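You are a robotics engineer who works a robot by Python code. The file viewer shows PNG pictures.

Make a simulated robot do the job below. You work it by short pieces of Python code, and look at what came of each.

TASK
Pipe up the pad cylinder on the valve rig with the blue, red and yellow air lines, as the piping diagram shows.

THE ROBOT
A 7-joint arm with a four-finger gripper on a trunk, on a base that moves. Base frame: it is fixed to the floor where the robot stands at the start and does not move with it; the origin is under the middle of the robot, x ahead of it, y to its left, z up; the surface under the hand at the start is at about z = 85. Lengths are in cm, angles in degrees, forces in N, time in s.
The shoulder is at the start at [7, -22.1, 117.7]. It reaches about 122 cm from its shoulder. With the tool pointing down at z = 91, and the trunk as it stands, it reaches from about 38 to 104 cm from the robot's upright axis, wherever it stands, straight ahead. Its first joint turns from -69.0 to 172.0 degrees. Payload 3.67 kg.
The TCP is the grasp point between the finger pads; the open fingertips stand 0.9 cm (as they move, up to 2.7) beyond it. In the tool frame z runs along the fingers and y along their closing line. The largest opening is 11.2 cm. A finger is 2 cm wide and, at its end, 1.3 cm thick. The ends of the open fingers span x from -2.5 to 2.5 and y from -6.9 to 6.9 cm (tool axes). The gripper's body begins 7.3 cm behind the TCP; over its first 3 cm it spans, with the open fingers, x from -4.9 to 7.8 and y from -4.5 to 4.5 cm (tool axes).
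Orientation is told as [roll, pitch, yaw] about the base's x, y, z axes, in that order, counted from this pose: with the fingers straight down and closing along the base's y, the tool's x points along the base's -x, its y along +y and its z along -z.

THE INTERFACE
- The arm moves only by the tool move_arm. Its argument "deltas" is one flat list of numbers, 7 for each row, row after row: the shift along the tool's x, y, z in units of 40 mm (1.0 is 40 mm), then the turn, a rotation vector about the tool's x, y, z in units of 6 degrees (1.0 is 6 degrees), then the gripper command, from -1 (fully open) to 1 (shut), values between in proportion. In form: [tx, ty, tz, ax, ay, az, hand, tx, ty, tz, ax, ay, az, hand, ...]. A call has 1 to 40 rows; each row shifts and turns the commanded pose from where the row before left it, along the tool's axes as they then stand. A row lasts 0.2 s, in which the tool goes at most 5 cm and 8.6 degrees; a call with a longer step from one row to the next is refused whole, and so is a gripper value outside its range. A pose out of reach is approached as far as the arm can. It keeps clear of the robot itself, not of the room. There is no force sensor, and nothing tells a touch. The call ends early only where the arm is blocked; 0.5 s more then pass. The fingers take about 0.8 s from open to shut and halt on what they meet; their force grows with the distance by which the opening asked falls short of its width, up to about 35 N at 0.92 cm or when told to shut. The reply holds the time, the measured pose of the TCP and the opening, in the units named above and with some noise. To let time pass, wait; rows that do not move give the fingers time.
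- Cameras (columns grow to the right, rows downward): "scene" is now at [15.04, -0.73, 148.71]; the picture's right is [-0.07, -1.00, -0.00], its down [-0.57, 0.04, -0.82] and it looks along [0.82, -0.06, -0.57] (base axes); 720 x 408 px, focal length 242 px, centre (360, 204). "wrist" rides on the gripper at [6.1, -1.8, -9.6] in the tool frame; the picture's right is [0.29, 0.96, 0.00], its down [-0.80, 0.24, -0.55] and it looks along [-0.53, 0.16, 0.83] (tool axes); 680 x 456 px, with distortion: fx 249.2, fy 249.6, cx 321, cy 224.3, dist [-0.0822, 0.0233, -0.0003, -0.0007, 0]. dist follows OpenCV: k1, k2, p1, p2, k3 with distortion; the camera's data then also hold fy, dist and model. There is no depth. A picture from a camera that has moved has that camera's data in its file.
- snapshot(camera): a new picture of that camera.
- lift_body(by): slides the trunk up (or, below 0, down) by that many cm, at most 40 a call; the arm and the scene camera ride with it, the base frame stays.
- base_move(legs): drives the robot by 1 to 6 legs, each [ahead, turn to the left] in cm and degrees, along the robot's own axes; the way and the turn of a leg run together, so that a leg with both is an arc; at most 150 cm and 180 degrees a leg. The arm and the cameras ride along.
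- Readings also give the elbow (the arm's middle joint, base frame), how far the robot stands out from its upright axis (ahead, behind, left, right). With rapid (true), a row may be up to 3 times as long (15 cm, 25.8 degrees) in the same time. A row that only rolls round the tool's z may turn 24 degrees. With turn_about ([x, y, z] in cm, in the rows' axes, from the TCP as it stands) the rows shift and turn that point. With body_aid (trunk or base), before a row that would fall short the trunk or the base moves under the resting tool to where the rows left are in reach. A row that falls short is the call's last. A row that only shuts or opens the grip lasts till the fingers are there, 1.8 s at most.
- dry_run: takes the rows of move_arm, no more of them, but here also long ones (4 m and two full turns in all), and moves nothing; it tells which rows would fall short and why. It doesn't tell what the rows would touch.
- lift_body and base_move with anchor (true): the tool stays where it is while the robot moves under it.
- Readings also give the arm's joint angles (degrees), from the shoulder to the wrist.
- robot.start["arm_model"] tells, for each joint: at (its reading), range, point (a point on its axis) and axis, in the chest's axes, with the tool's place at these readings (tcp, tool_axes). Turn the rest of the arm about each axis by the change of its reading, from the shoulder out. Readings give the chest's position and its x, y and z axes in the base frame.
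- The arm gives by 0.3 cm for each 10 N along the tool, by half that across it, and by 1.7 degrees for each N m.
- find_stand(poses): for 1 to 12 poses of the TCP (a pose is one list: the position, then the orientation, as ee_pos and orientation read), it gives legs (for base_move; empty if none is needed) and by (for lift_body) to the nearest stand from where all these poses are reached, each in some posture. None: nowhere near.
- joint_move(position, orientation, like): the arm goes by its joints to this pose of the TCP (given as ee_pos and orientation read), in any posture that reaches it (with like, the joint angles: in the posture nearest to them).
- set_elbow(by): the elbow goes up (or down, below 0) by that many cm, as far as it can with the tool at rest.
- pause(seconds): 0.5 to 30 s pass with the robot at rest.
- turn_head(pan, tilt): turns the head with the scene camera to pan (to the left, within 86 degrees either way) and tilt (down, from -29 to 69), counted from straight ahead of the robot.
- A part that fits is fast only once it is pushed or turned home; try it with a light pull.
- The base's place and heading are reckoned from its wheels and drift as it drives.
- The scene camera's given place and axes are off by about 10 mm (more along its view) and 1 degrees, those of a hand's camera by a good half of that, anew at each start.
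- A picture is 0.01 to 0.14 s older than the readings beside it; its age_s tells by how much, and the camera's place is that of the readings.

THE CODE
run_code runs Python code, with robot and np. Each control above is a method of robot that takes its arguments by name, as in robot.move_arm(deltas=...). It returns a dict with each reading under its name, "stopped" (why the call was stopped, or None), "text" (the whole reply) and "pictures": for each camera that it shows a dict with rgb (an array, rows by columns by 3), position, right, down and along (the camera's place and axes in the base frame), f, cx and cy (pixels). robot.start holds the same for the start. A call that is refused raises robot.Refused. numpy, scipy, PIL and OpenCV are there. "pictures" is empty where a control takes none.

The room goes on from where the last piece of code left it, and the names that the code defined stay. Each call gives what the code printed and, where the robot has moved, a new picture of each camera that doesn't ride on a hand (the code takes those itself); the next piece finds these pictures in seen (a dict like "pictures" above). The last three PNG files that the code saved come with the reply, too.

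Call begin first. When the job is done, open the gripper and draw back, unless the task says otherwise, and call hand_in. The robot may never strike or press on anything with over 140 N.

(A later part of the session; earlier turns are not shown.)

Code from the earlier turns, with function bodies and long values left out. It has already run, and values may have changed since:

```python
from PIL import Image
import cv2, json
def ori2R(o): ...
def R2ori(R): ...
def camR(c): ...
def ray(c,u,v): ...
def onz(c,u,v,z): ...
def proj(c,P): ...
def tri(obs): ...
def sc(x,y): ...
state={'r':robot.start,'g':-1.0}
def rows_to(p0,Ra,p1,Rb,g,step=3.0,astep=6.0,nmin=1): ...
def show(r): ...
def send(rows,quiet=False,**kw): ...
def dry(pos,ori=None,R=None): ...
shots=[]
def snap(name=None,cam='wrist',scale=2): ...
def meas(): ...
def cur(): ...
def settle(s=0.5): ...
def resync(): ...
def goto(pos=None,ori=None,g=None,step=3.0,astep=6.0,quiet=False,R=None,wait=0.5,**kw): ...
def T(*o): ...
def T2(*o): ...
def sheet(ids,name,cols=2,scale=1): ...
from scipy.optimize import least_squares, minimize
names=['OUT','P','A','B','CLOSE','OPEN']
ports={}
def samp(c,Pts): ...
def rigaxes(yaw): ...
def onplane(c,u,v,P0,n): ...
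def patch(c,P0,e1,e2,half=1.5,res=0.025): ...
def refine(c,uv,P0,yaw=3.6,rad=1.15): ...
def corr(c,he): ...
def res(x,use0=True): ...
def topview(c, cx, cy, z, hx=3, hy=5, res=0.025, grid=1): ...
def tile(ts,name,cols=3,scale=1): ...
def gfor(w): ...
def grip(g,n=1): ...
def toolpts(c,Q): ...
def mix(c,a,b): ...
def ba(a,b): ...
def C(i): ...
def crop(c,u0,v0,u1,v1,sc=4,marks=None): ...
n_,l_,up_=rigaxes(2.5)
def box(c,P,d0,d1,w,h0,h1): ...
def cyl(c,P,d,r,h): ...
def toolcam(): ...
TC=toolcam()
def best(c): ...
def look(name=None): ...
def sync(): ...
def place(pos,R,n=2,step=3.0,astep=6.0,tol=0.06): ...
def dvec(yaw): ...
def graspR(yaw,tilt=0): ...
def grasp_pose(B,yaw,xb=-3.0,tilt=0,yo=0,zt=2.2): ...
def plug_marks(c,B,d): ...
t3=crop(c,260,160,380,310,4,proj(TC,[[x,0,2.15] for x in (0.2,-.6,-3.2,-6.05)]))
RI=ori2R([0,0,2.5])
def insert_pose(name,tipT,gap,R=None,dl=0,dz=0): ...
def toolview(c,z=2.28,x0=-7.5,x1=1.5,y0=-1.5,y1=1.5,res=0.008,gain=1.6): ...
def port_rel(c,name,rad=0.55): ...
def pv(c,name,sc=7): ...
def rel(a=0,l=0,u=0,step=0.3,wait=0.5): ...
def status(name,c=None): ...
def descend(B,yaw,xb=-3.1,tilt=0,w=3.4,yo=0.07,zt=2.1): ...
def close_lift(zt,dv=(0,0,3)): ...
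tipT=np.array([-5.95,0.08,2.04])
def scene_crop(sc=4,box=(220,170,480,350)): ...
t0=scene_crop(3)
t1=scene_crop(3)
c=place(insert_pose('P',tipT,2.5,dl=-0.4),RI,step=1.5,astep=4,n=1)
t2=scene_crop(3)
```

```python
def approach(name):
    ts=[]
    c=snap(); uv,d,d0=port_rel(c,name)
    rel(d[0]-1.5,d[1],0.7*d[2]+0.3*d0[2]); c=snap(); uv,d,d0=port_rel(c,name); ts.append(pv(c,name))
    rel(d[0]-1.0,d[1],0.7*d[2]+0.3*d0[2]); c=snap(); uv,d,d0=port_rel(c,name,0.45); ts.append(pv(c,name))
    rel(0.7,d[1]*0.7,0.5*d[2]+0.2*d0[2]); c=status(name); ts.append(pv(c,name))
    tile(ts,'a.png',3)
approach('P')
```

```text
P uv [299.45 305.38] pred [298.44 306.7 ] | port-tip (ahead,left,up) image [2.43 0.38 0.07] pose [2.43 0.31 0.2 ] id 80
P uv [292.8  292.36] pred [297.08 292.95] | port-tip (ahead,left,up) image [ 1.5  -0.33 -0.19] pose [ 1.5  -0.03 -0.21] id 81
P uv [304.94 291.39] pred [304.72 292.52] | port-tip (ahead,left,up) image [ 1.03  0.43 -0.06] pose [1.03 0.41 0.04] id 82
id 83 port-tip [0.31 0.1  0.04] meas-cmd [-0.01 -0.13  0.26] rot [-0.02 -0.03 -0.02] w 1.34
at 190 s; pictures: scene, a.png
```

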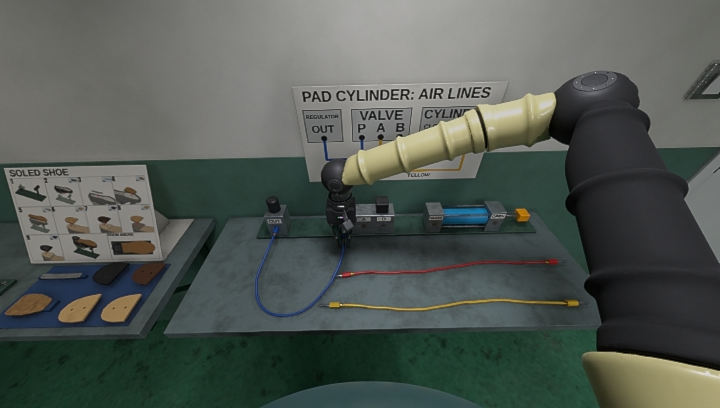

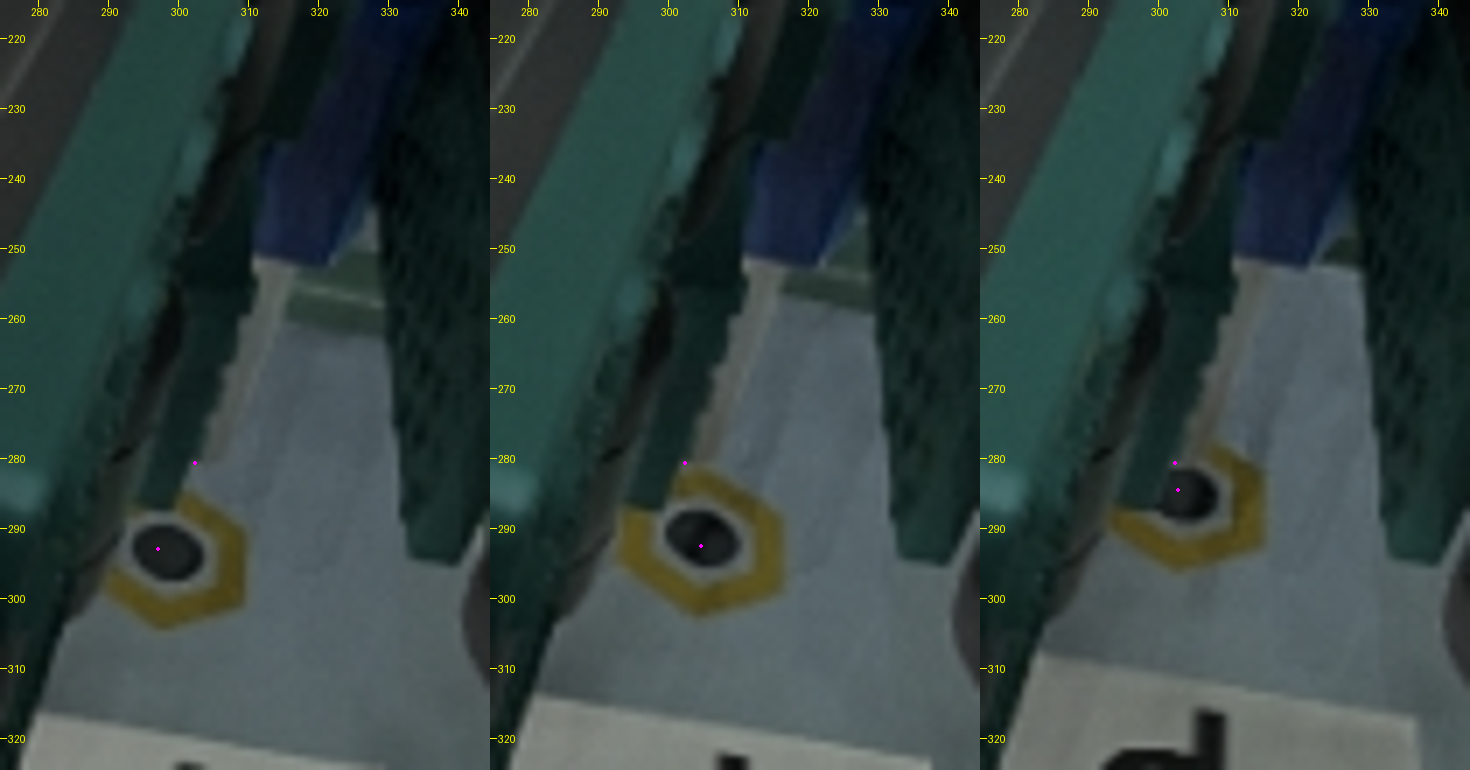

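```python
from scipy.special import expit
def occl(tipT):
    m=np.zeros((456,680),np.uint8)
    cv2.fillPoly(m,[np.array([[200,200],[322,200],[313,240],[312,256],[309,266],[304,281],[301,290],[295,290],[289,301],[283,307],[270,345],[200,345]])],1)
    a,b=proj(TC,[tipT+[0.25,0,0],tipT+[3.0,0,0]]); cv2.line(m,tuple(np.round(a).astype(int)),tuple(np.round(b).astype(int)),1,13)
    cv2.fillPoly(m,[np.array([[326,200],[328,250],[331,298],[400,298],[400,200]])],1)
    m[:255]=1
    return m>0
def fitport(c,name,mask=None):
    cc=C(c); uv0=proj(cc,[ports[name]])[0]
    if mask is None: mask=occl(tipT)
    U,V=np.meshgrid(np.arange(int(uv0[0])-18,int(uv0[0])+19),np.arange(int(uv0[1])-16,int(uv0[1])+17)); U=U.ravel();V=V.ravel()
    K=np.array([[cc['f'],0,cc['cx']],[0,cc['fy'],cc['cy']],[0,0,1]])
    x=cv2.undistortPoints(np.stack([U,V],1).astype(float)[:,None],K,np.array(cc['dist']))[:,0]
    d=np.c_[x,np.ones(len(x))]@camR(cc).T; o=cc['position']; Q=o+d*(((ports[name]-o)@n_)/(d@n_))[:,None]-ports[name]
    a=Q@l_;b=Q[:,2]; ok=(~mask[V,U])&(np.hypot(a,b)<1.3); a=a[ok];b=b[ok]; I=c['rgb'][V[ok],U[ok]].astype(float)
    def f(p):
        x=a-p[0];y=b-p[1]; h=np.max([np.abs(x*np.cos(t)+y*np.sin(t)) for t in (0,np.pi/3,2*np.pi/3)],0); r=np.hypot(x,y); s=0.03
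        A=np.c_[np.ones(len(x)),expit((0.825-h)/s)-expit((0.51-h)/s),expit((0.365-r)/s)]
        co=np.linalg.lstsq(A,I,rcond=None)[0]; return (A@co-I).ravel()
    g=[(np.sum(f([x,y])**2),x,y) for x in np.arange(-.4,.41,.1) for y in np.arange(-.4,.41,.1)]
    s=least_squares(f,min(g)[1:]); Qp=ports[name]+l_*s.x[0]+up_*s.x[1]
    return proj(cc,[Qp])[0],Qp,np.sqrt(np.mean(s.fun**2)),len(a)
def port_rel(c,name,rad=None):
    uv,Q,e,n=fitport(c,name)
    p,R=best(c); tip=p+R@tipT
    d=Q-tip; d0=ports[name]-tip
    d=np.array([d@n_,d@l_,d[2]]);d0=np.array([d0@n_,d0@l_,d0[2]])
    print(name,'id',c['id'],'uv',uv,'rms %.1f n %d'%(e,n),'| port-tip image',d,'pose',d0)
    return uv,d,d0
tp=tipT.copy(); tipT=np.array([-6.07,0.07,2.2])
for i in (43,44,45,46,47,48,49,50): port_rel(shots[i],'OUT')
tipT=tp
for i in (80,81,82,83): port_rel(shots[i],'P')
```

```text
OUT id 43 uv [297.09 295.36] rms 7.2 n 502 | port-tip image [ 1.58  0.03 -0.01] pose [ 1.58  0.03 -0.01]
OUT id 44 uv [300.45 290.67] rms 6.5 n 495 | port-tip image [1.   0.13 0.03] pose [1.   0.07 0.16]
OUT id 45 uv [302.55 283.4 ] rms 6.2 n 394 | port-tip image [ 0.36  0.12 -0.06] pose [0.36 0.07 0.07]
OUT id 46 uv [302.98 279.13] rms 5.3 n 340 | port-tip image [-0.06  0.05 -0.05] pose [-0.06  0.05  0.1 ]
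OUT id 47 uv [304.16 273.15] rms 5.2 n 264 | port-tip image [-0.45  0.03 -0.22] pose [-0.45  0.    0.  ]
OUT id 48 uv [305.74 268.8 ] rms 5.6 n 229 | port-tip image [-0.86  0.03 -0.22] pose [-0.86 -0.02 -0.04]
OUT id 49 uv [306.69 265.95] rms 4.3 n 201 | port-tip image [-1.08  0.04 -0.27] pose [-1.08 -0.1   0.03]
OUT id 50 uv [307.96 261.88] rms 4.0 n 205 | port-tip image [-1.43  0.04 -0.28] pose [-1.43 -0.05 -0.05]
P id 80 uv [299.39 305.41] rms 4.7 n 749 | port-tip image [2.43 0.37 0.07] pose [2.43 0.31 0.2 ]
P id 81 uv [298.39 293.38] rms 5.2 n 450 | port-tip image [ 1.5   0.07 -0.19] pose [ 1.5  -0.03 -0.21]
P id 82 uv [304.84 291.41] rms 5.6 n 614 | port-tip image [ 1.03  0.42 -0.06] pose [1.03 0.41 0.04]
P id 83 uv [302.8  284.59] rms 7.3 n 423 | port-tip image [0.31 0.1  0.04] pose [0.31 0.1  0.04]
at 190 s; pictures: none, as the robot has not moved
```

```python
def push(name,steps,maxlag=0.65,sc=6):
    ts=[]
    if 'lag0' not in state or state['lag0'] is None:
        state['lag0']=(best(snap())[0]-cur()[0])@n_
    for a in steps:
        rel(a,step=0.15); c=status(name); ts.append(pv(c,name,sc))
        lag=state['lag0']-(best(c)[0]-cur()[0])@n_
        p,R=best(c); dep=(p+R@tipT-ports[name])@n_
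        if dep<1.6: port_rel(c,name)
        print('    depth %.2f lag %.2f'%(dep,lag))
        if lag>maxlag: break
    tile(ts,'a.png',3)
state['lag0']=None
rel(0,0.08,0.12)
push('P',[0.4,0.4,0.4],0.35)
```

```text
id 85 port-tip [-0.    0.15 -0.07] meas-cmd [-0.1  -0.27  0.26] rot [ 0.04 -0.02  0.03] w 1.34
P id 85 uv [304.76 280.3 ] rms 7.7 n 379 | port-tip image [-0.    0.15 -0.07] pose [-0.    0.15 -0.07]
    depth 0.00 lag 0.04
id 86 port-tip [-0.34 -0.07 -0.05] meas-cmd [-0.16 -0.07  0.24] rot [0.07 0.07 0.21] w 1.34
P id 86 uv [304.07 275.54] rms 5.0 n 262 | port-tip image [-0.34  0.02 -0.15] pose [-0.34 -0.07 -0.05]
    depth 0.34 lag 0.10
id 87 port-tip [-0.83  0.03  0.02] meas-cmd [-0.06 -0.16  0.19] rot [0.03 0.23 0.18] w 1.34
P id 87 uv [305.62 270.93] rms 5.5 n 283 | port-tip image [-0.83  0.   -0.09] pose [-0.83  0.03  0.02]
    depth 0.83 lag 0.00
at 195 s; pictures: scene, a.png
```

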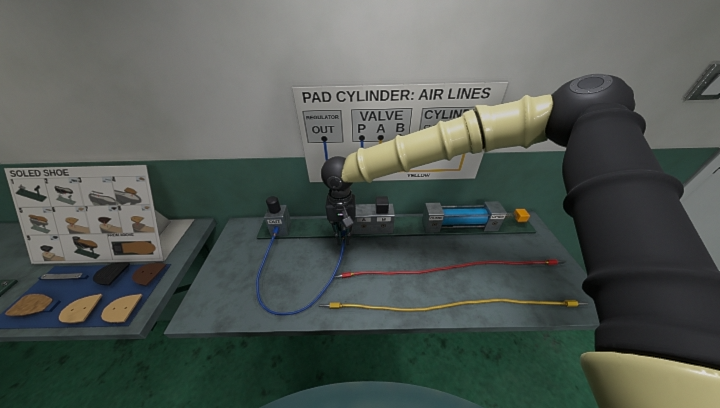

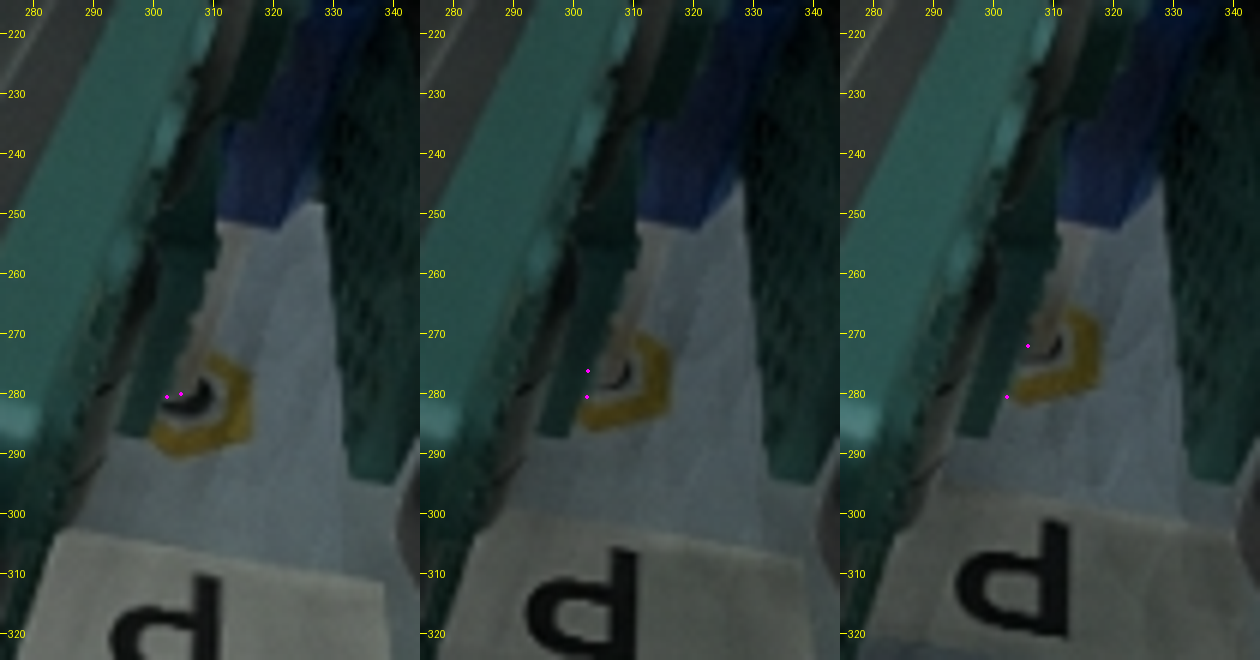

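```python
push('P',[0.5,0.5,0.5,0.4,0.3,0.25,0.2,0.15],0.55)
```

```text
id 88 port-tip [-1.17 -0.04 -0.07] meas-cmd [-0.23 -0.09  0.27] rot [0.06 0.11 0.13] w 1.34
P id 88 uv [306.35 267.25] rms 5.4 n 235 | port-tip image [-1.17 -0.04 -0.07] pose [-1.17 -0.04 -0.07]
    depth 1.17 lag 0.17
id 89 port-tip [-1.64 -0.03  0.05] meas-cmd [-0.26 -0.1   0.15] rot [0.05 0.1  0.16] w 1.34
    depth 1.64 lag 0.20
id 90 port-tip [-1.92 -0.01 -0.06] meas-cmd [-0.46 -0.12  0.3 ] rot [-0.08  0.52  0.18] w 1.34
    depth 1.92 lag 0.40
id 91 port-tip [-2.3  -0.05 -0.01] meas-cmd [-0.49 -0.08  0.23] rot [0.04 0.37 0.12] w 1.34
    depth 2.30 lag 0.43
id 92 port-tip [-2.59 -0.08 -0.06] meas-cmd [-0.5  -0.03  0.31] rot [-0.08  0.64  0.07] w 1.34
    depth 2.59 lag 0.43
id 93 port-tip [-2.82  0.01 -0.01] meas-cmd [-0.51 -0.14  0.26] rot [-0.08  0.58  0.11] w 1.34
    depth 2.82 lag 0.45
id 94 port-tip [-3.03 -0.09 -0.06] meas-cmd [-0.5  -0.03  0.31] rot [-0.1   0.62  0.07] w 1.34
    depth 3.03 lag 0.44
id 95 port-tip [-3.04 -0.09 -0.06] meas-cmd [-0.65 -0.03  0.3 ] rot [-0.11  0.59  0.06] w 1.34
    depth 3.04 lag 0.58
at 206 s; pictures: scene, a.png
```

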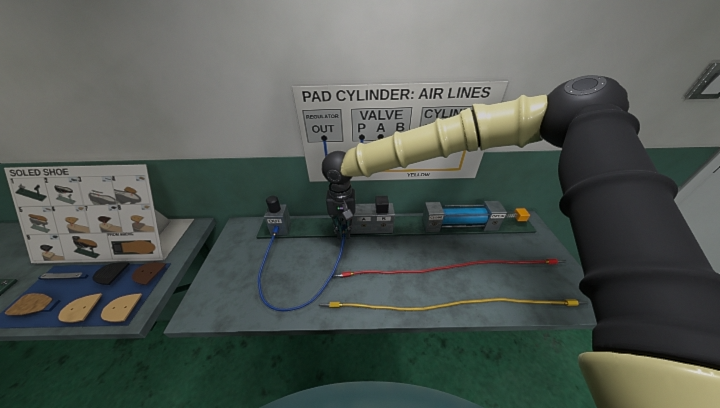

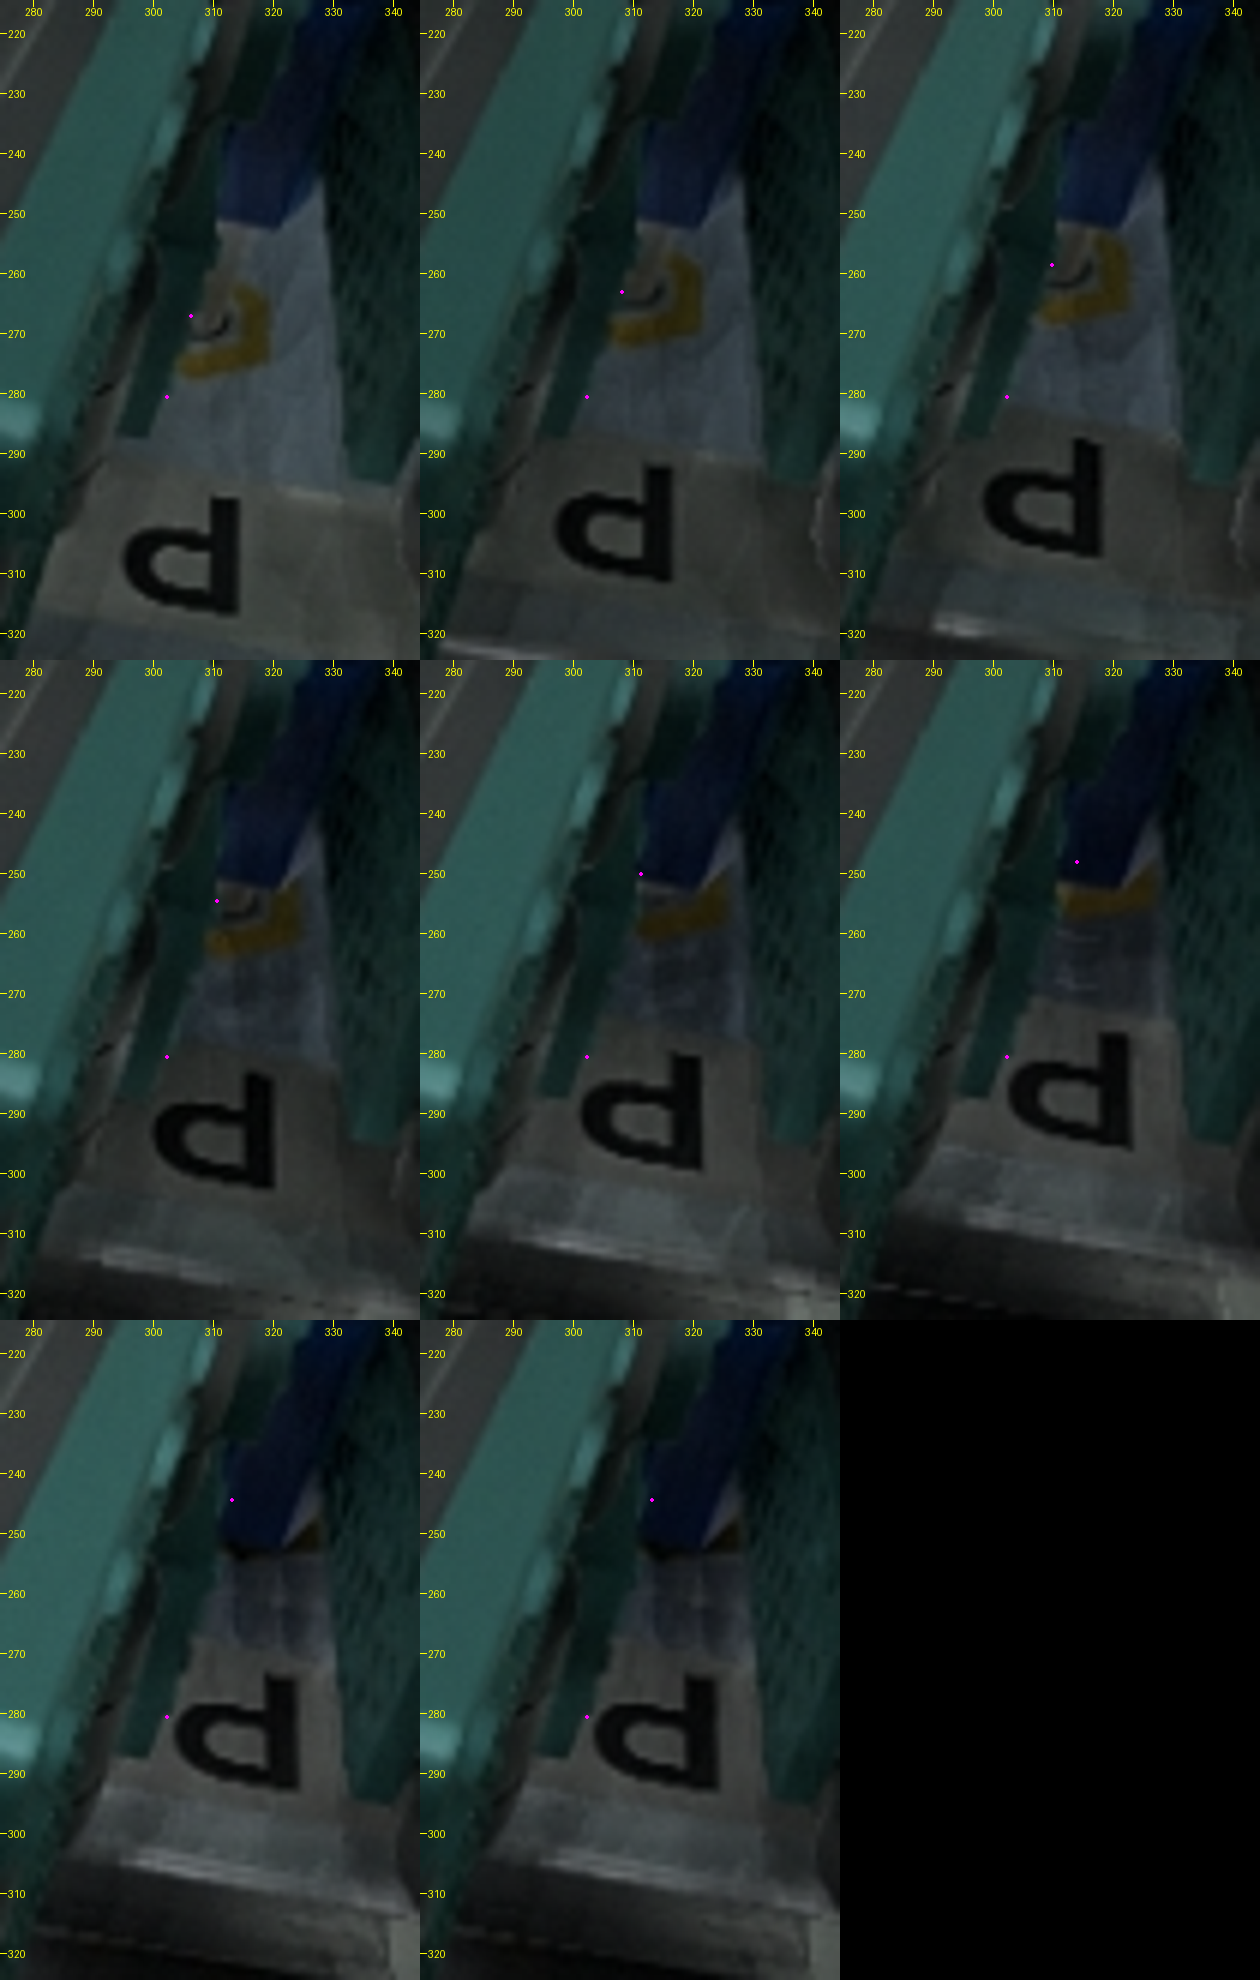

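```python
def lagnow(c): return state['lag0']-(best(c)[0]-cur()[0])@n_
def finish(name):
    ts=[]; c=status(name); ts.append(pv(c,name,6))
    rel(-lagnow(c)-0.27,step=0.12); c=status(name); print('   pull lag',lagnow(c)); ts.append(pv(c,name,6))
    rel(0.27+0.5,step=0.15); c=status(name); print('   push lag',lagnow(c)); ts.append(pv(c,name,6))
    rel(-lagnow(c)+0.05,step=0.15)
    grip(gfor(3.5)); c=snap(); ts.append(pv(c,name,6))
    tile(ts,'a.png',4,0.9)
    rel(-0.5,0,7,step=1)
finish('P')
goto([66,29,100],R=graspR(60),g=gfor(6)); c=snap('b.png')
```

```text
id 96 port-tip [-3.04 -0.09 -0.06] meas-cmd [-0.65 -0.03  0.3 ] rot [-0.11  0.59  0.06] w 1.34
id 97 port-tip [-3.03 -0.06 -0.03] meas-cmd [ 0.17 -0.07  0.2 ] rot [ 0.13 -0.18  0.12] w 1.34
   pull lag -0.23087436714059034
id 98 port-tip [-3.05 -0.04  0.02] meas-cmd [-0.55 -0.08  0.21] rot [-0.02  0.43  0.04] w 1.34
   push lag 0.491619784885828
grip 0.375 -> 3.46
t 218.2 pos [66.04, 28.96, 100.42] ori [-0.1, -0.2, 59.8] w 6.0 J [113.4, 29.8, 72.0, 126.7, -76.9, -73.5, 33.3] stop None
   err [ 0.04 -0.04  0.42] [ 0.12 -0.19 -0.2 ]
at 218 s; pictures: scene, a.png, b.png
```

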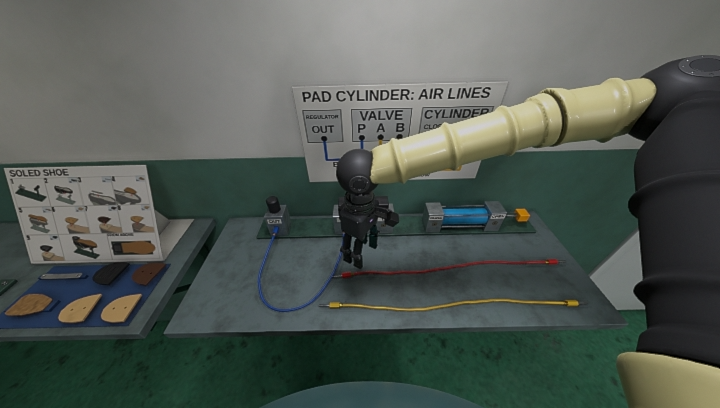

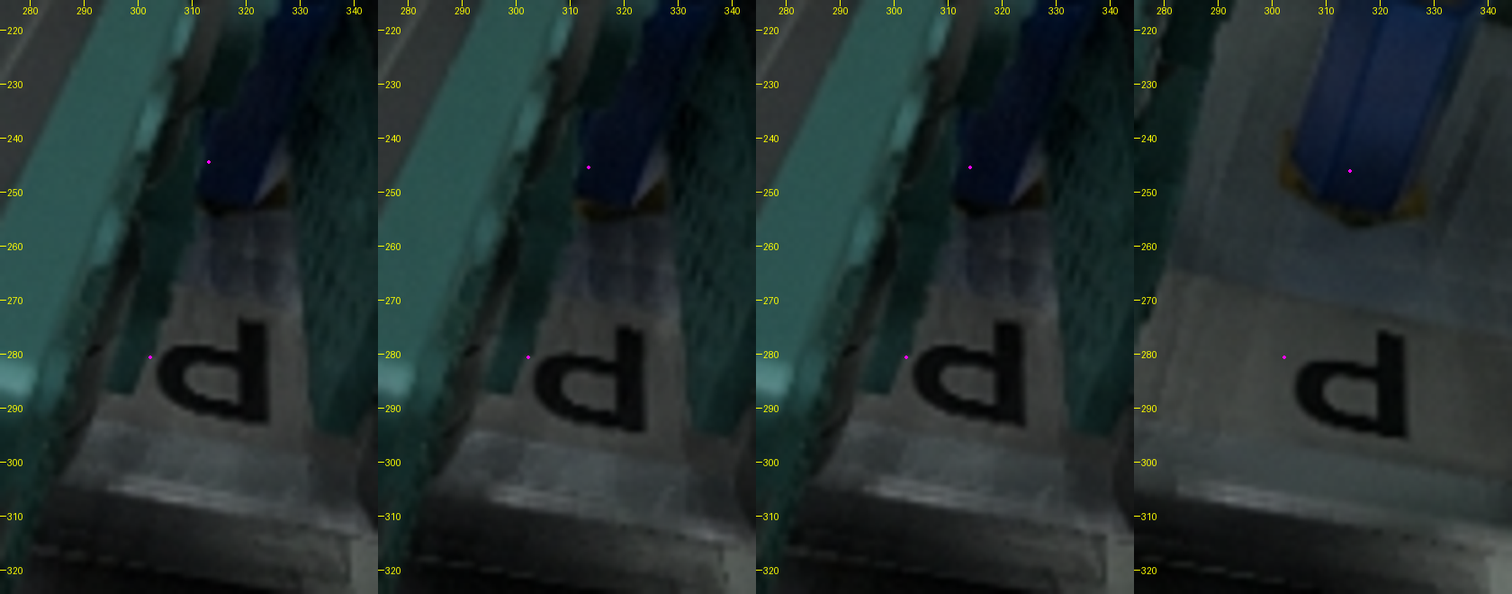

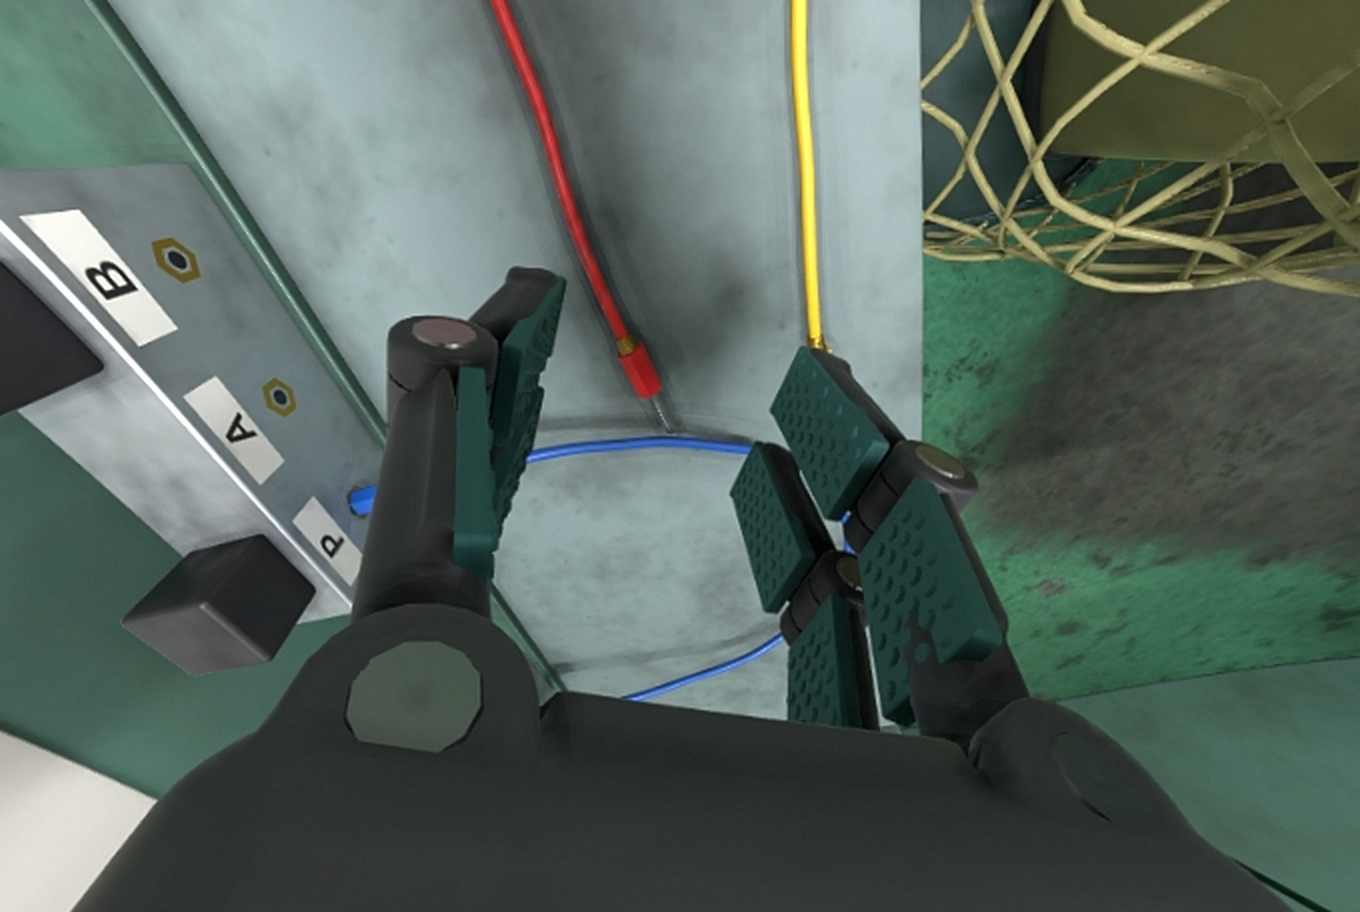

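```python
print('edge',onz(C(25),880-680,715-456,85),onz(C(25),1088-680,773-456,85), onz(C(24),145,0,85),onz(C(24),115,150,85))
c=shots[-1]
a=onz(C(c),631/2,352/2,85.72);b=onz(C(c),650/2,395/2,85.72); print(a,b,np.degrees(np.arctan2(*(b-a)[[1,0]])))
B=b; yaw=100
P,R=grasp_pose(B,yaw,-3.1,0)
sync()
c=place(P+[0,0,6],R,n=1)
tile([topview(C(c),B[0],B[1],85.72,4,6,0.012)],'a.png',1)
Image.fromarray(c['rgb']).resize((1360,912),Image.LANCZOS).save('b.png')
```

```text
edge [ 64.74 -37.6   85.  ] [ 90.97 -36.26  85.  ] [ 75.69 -36.54  85.  ] [ 89.16 -35.86  85.  ]
[67.76 32.38 85.72] [67.39 35.06 85.72] 97.79330536845707
at [67.77 31.93 93.75] [  0.37   0.31 100.19] err [-0.16 -0.07 -0.17] [-0.37  0.31  0.19] w 6.0 J [106.3, 25.6, 71.0, 122.5, -83.2, -72.7, -5.4] id 102
at 220 s; pictures: scene, a.png, b.png
```

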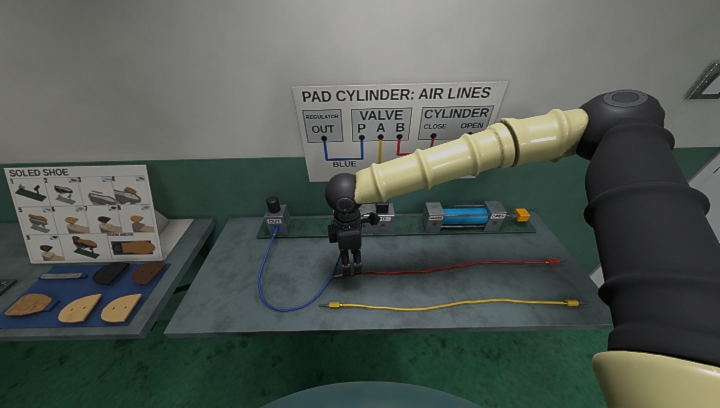

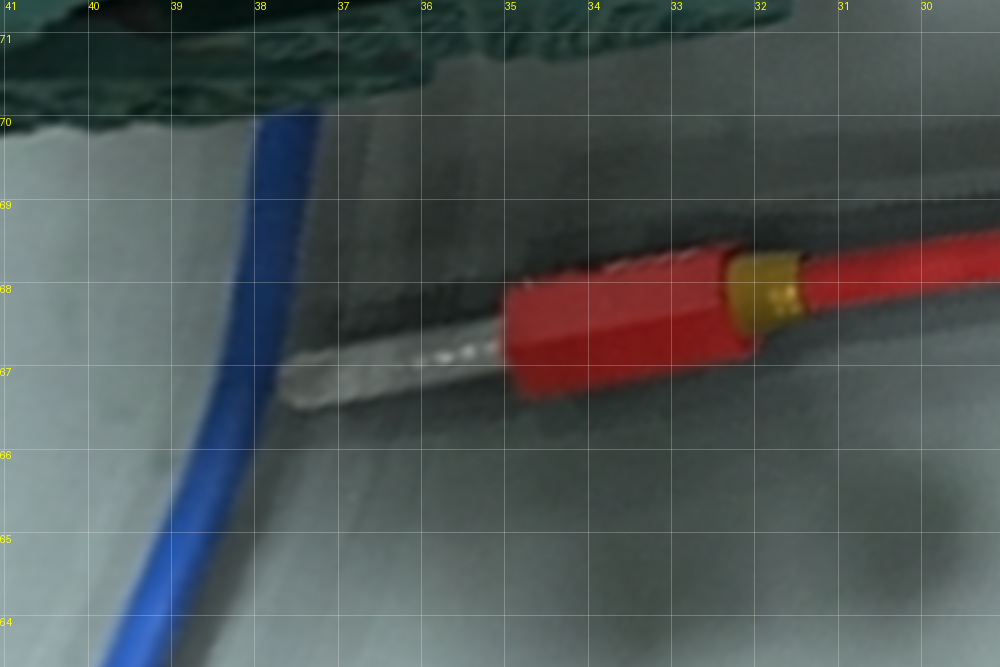

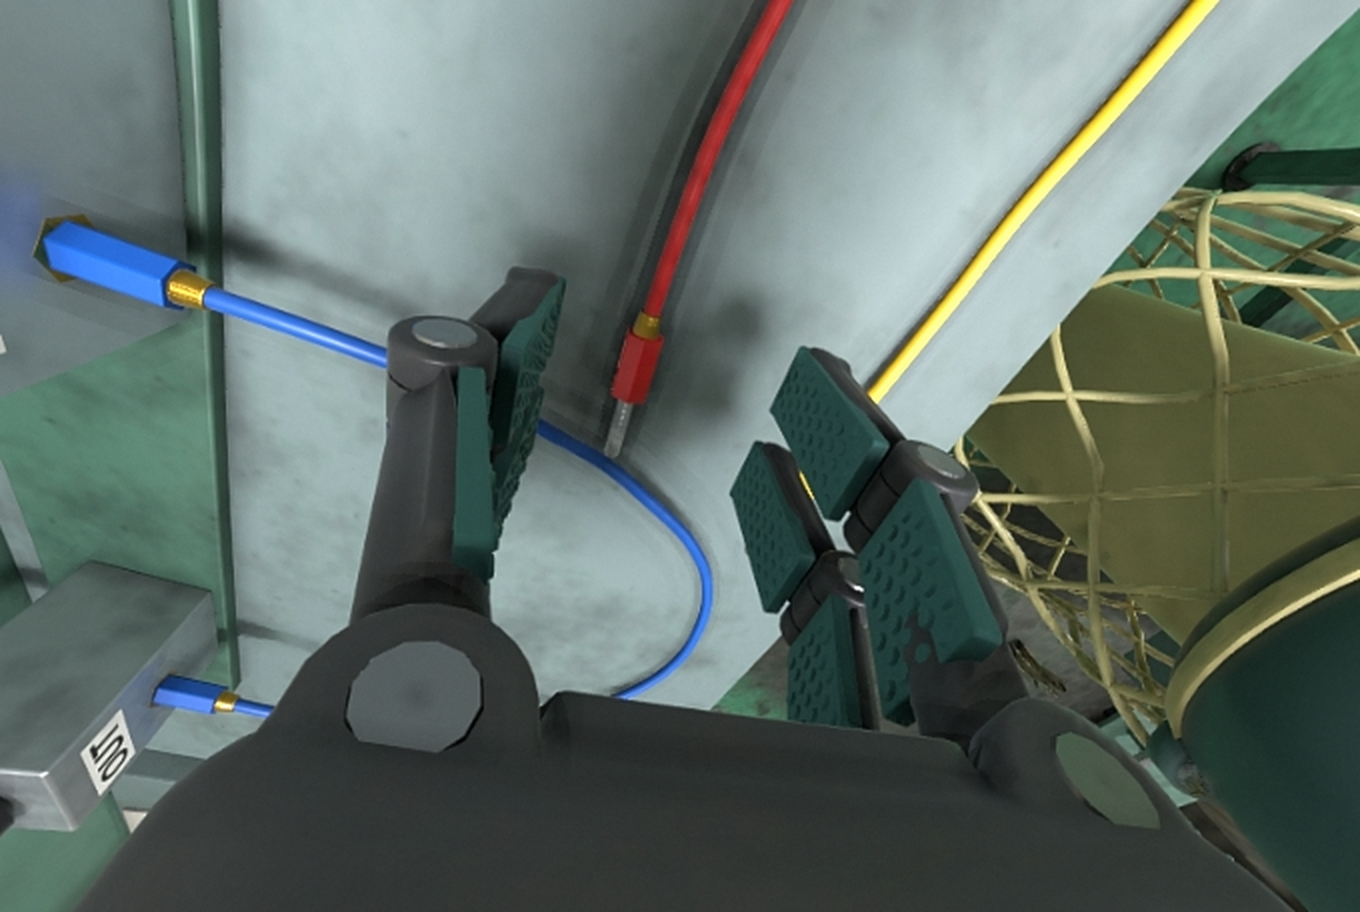

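```python
B=np.array([67.28,34.88,85.72]); yaw=101
c=descend(B,yaw)
q=best(c)[1].T@(B-best(c)[0]); print('plug in tool',q)
c=close_lift(q[2],(0.1,-0.7,0.7))
Image.fromarray(c['rgb']).resize((1360,912),Image.LANCZOS).save('b.png')
```

```text
grip 0.3928571428571428 -> 3.4
at [67.98 31.93 89.91] [ -0.19  -0.06 100.71] err [0.04 0.08 0.09] [ 0.1  -0.17 -0.29] w 3.4 J [103.5, 24.9, 68.4, 122.1, -87.8, -70.1, -4.7] id 103
at [67.86 31.89 87.7 ] [ -0.07  -0.   101.18] err [-0.09  0.04 -0.12] [ 0.02 -0.07  0.18] w 3.4 J [102.7, 24.7, 67.3, 122.0, -89.3, -69.2, -4.8] id 104
plug in tool [-3.04 -0.01  1.98]
grip 0.7857142857142857 -> 1.47
grip 1.0 -> 1.47
z at grasp 87.70096065180961 87.6435211861813
w 1.47
at 228 s; pictures: scene, a.png, b.png
```

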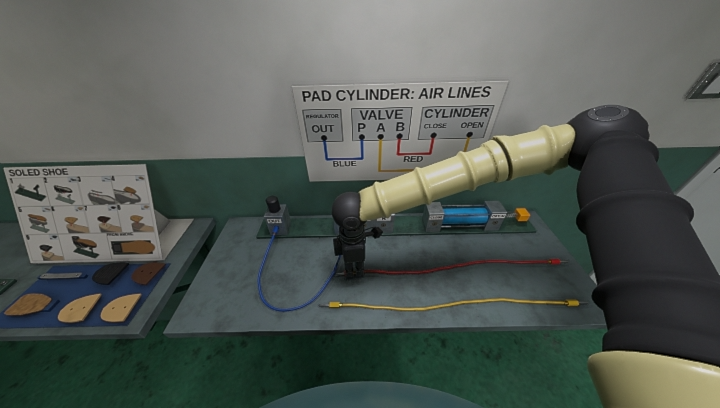

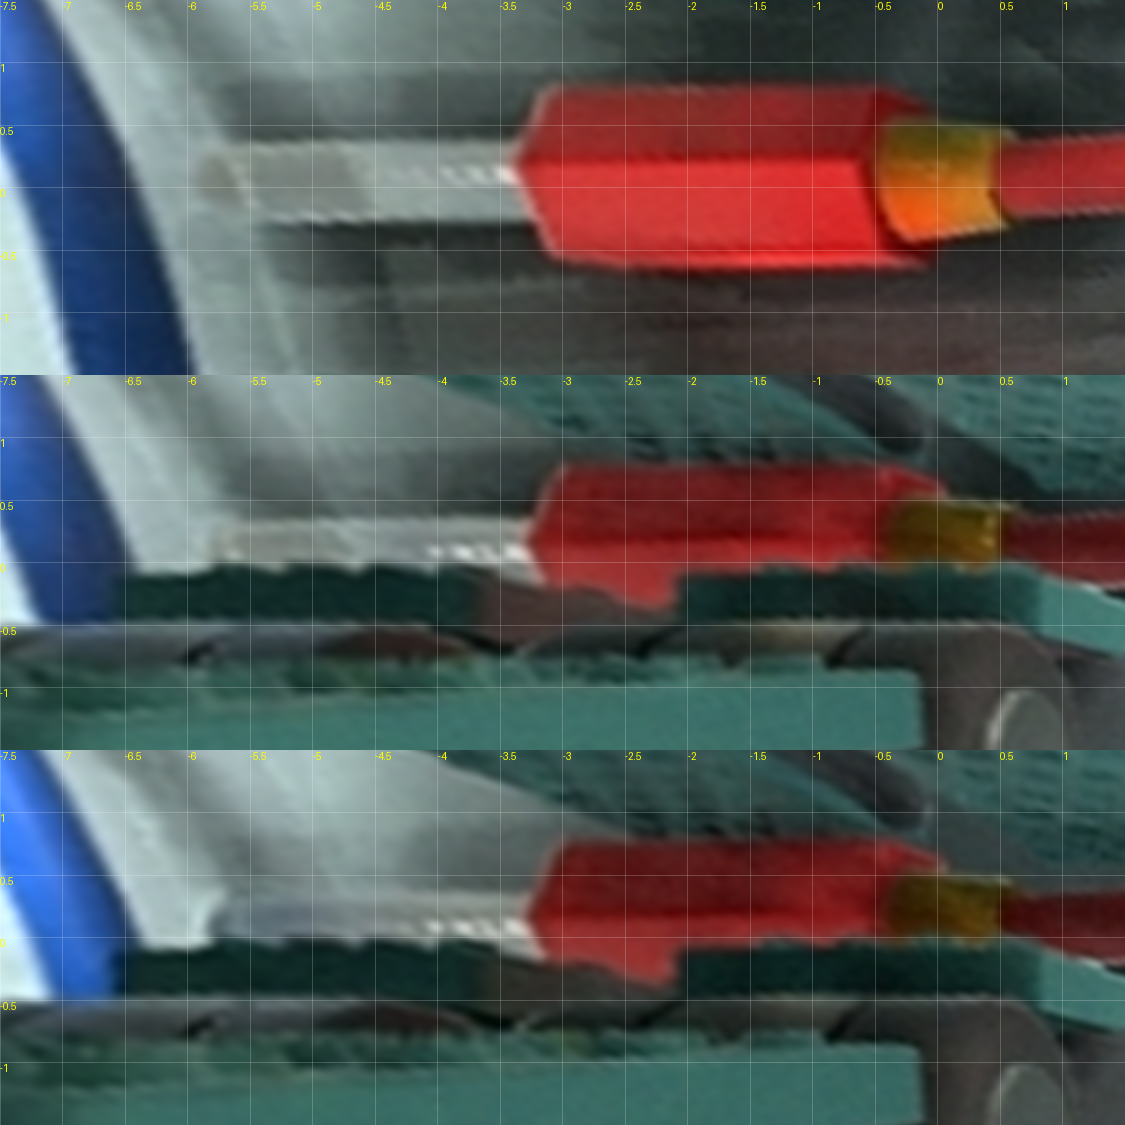

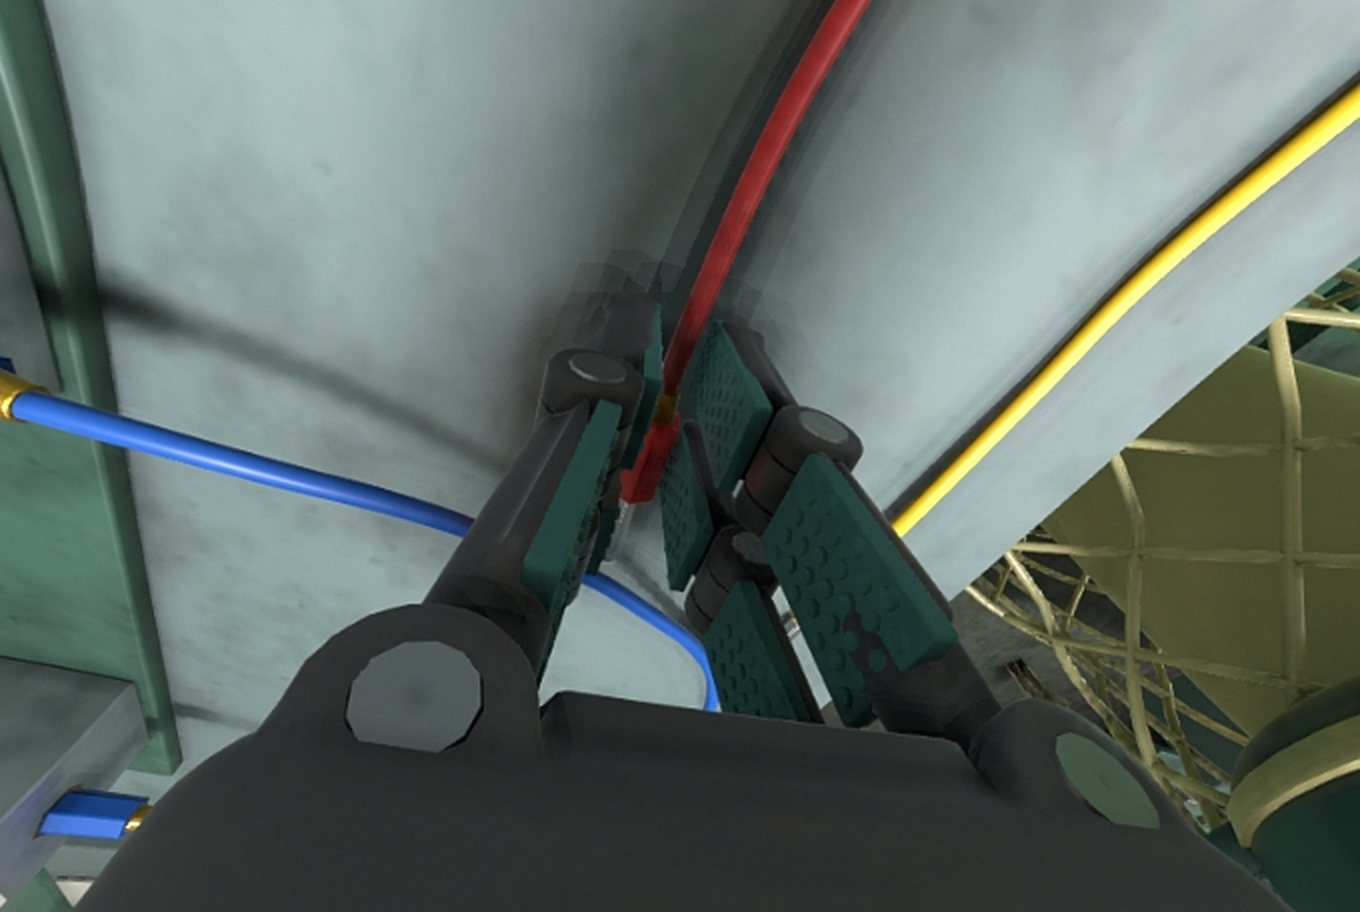

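```python
tipT=np.array([-5.82,0.05,2.02]); cg=shots[-1]
p0=cur()[0]
goto(p0+[0.5,-1.5,0],R=graspR(65),step=0.7,astep=4,quiet=True)
goto(p0+[2,-2.5,10],R=graspR(55),step=1.5,astep=4,quiet=True); t0=scene_crop(3,(300,170,640,350))
goto([73,25,96],R=graspR(10),step=1.5,astep=4,quiet=True); t1=scene_crop(3,(300,170,640,350))
c=place(insert_pose('B',tipT,2.5,dl=-0.4),RI,step=1.5,astep=4,n=1); t2=scene_crop(3,(300,170,640,350))
port_rel(c,'B')
tile([t0,t1,t2],'a.png',1,0.8)
Image.fromarray(c['rgb']).resize((1360,912),Image.LANCZOS).save('b.png')
tile([toolview(cg,2.02),toolview(c,2.02)],'c.png',1)
```

```text
at [75.66 21.16 92.01] [0.13 0.05 2.7 ] err [ 0.06 -0.13  0.01] [0.13 0.05 0.2 ] w 1.47 J [109.1, 35.9, 63.4, 118.7, -83.1, -69.5, 76.7] id 110
B id 110 uv [302.56 303.49] rms 7.4 n 751 | port-tip image [ 2.44  0.6  -0.08] pose [ 2.44  0.51 -0.  ]
at 239 s; pictures: scene, a.png, b.png, c.png
```

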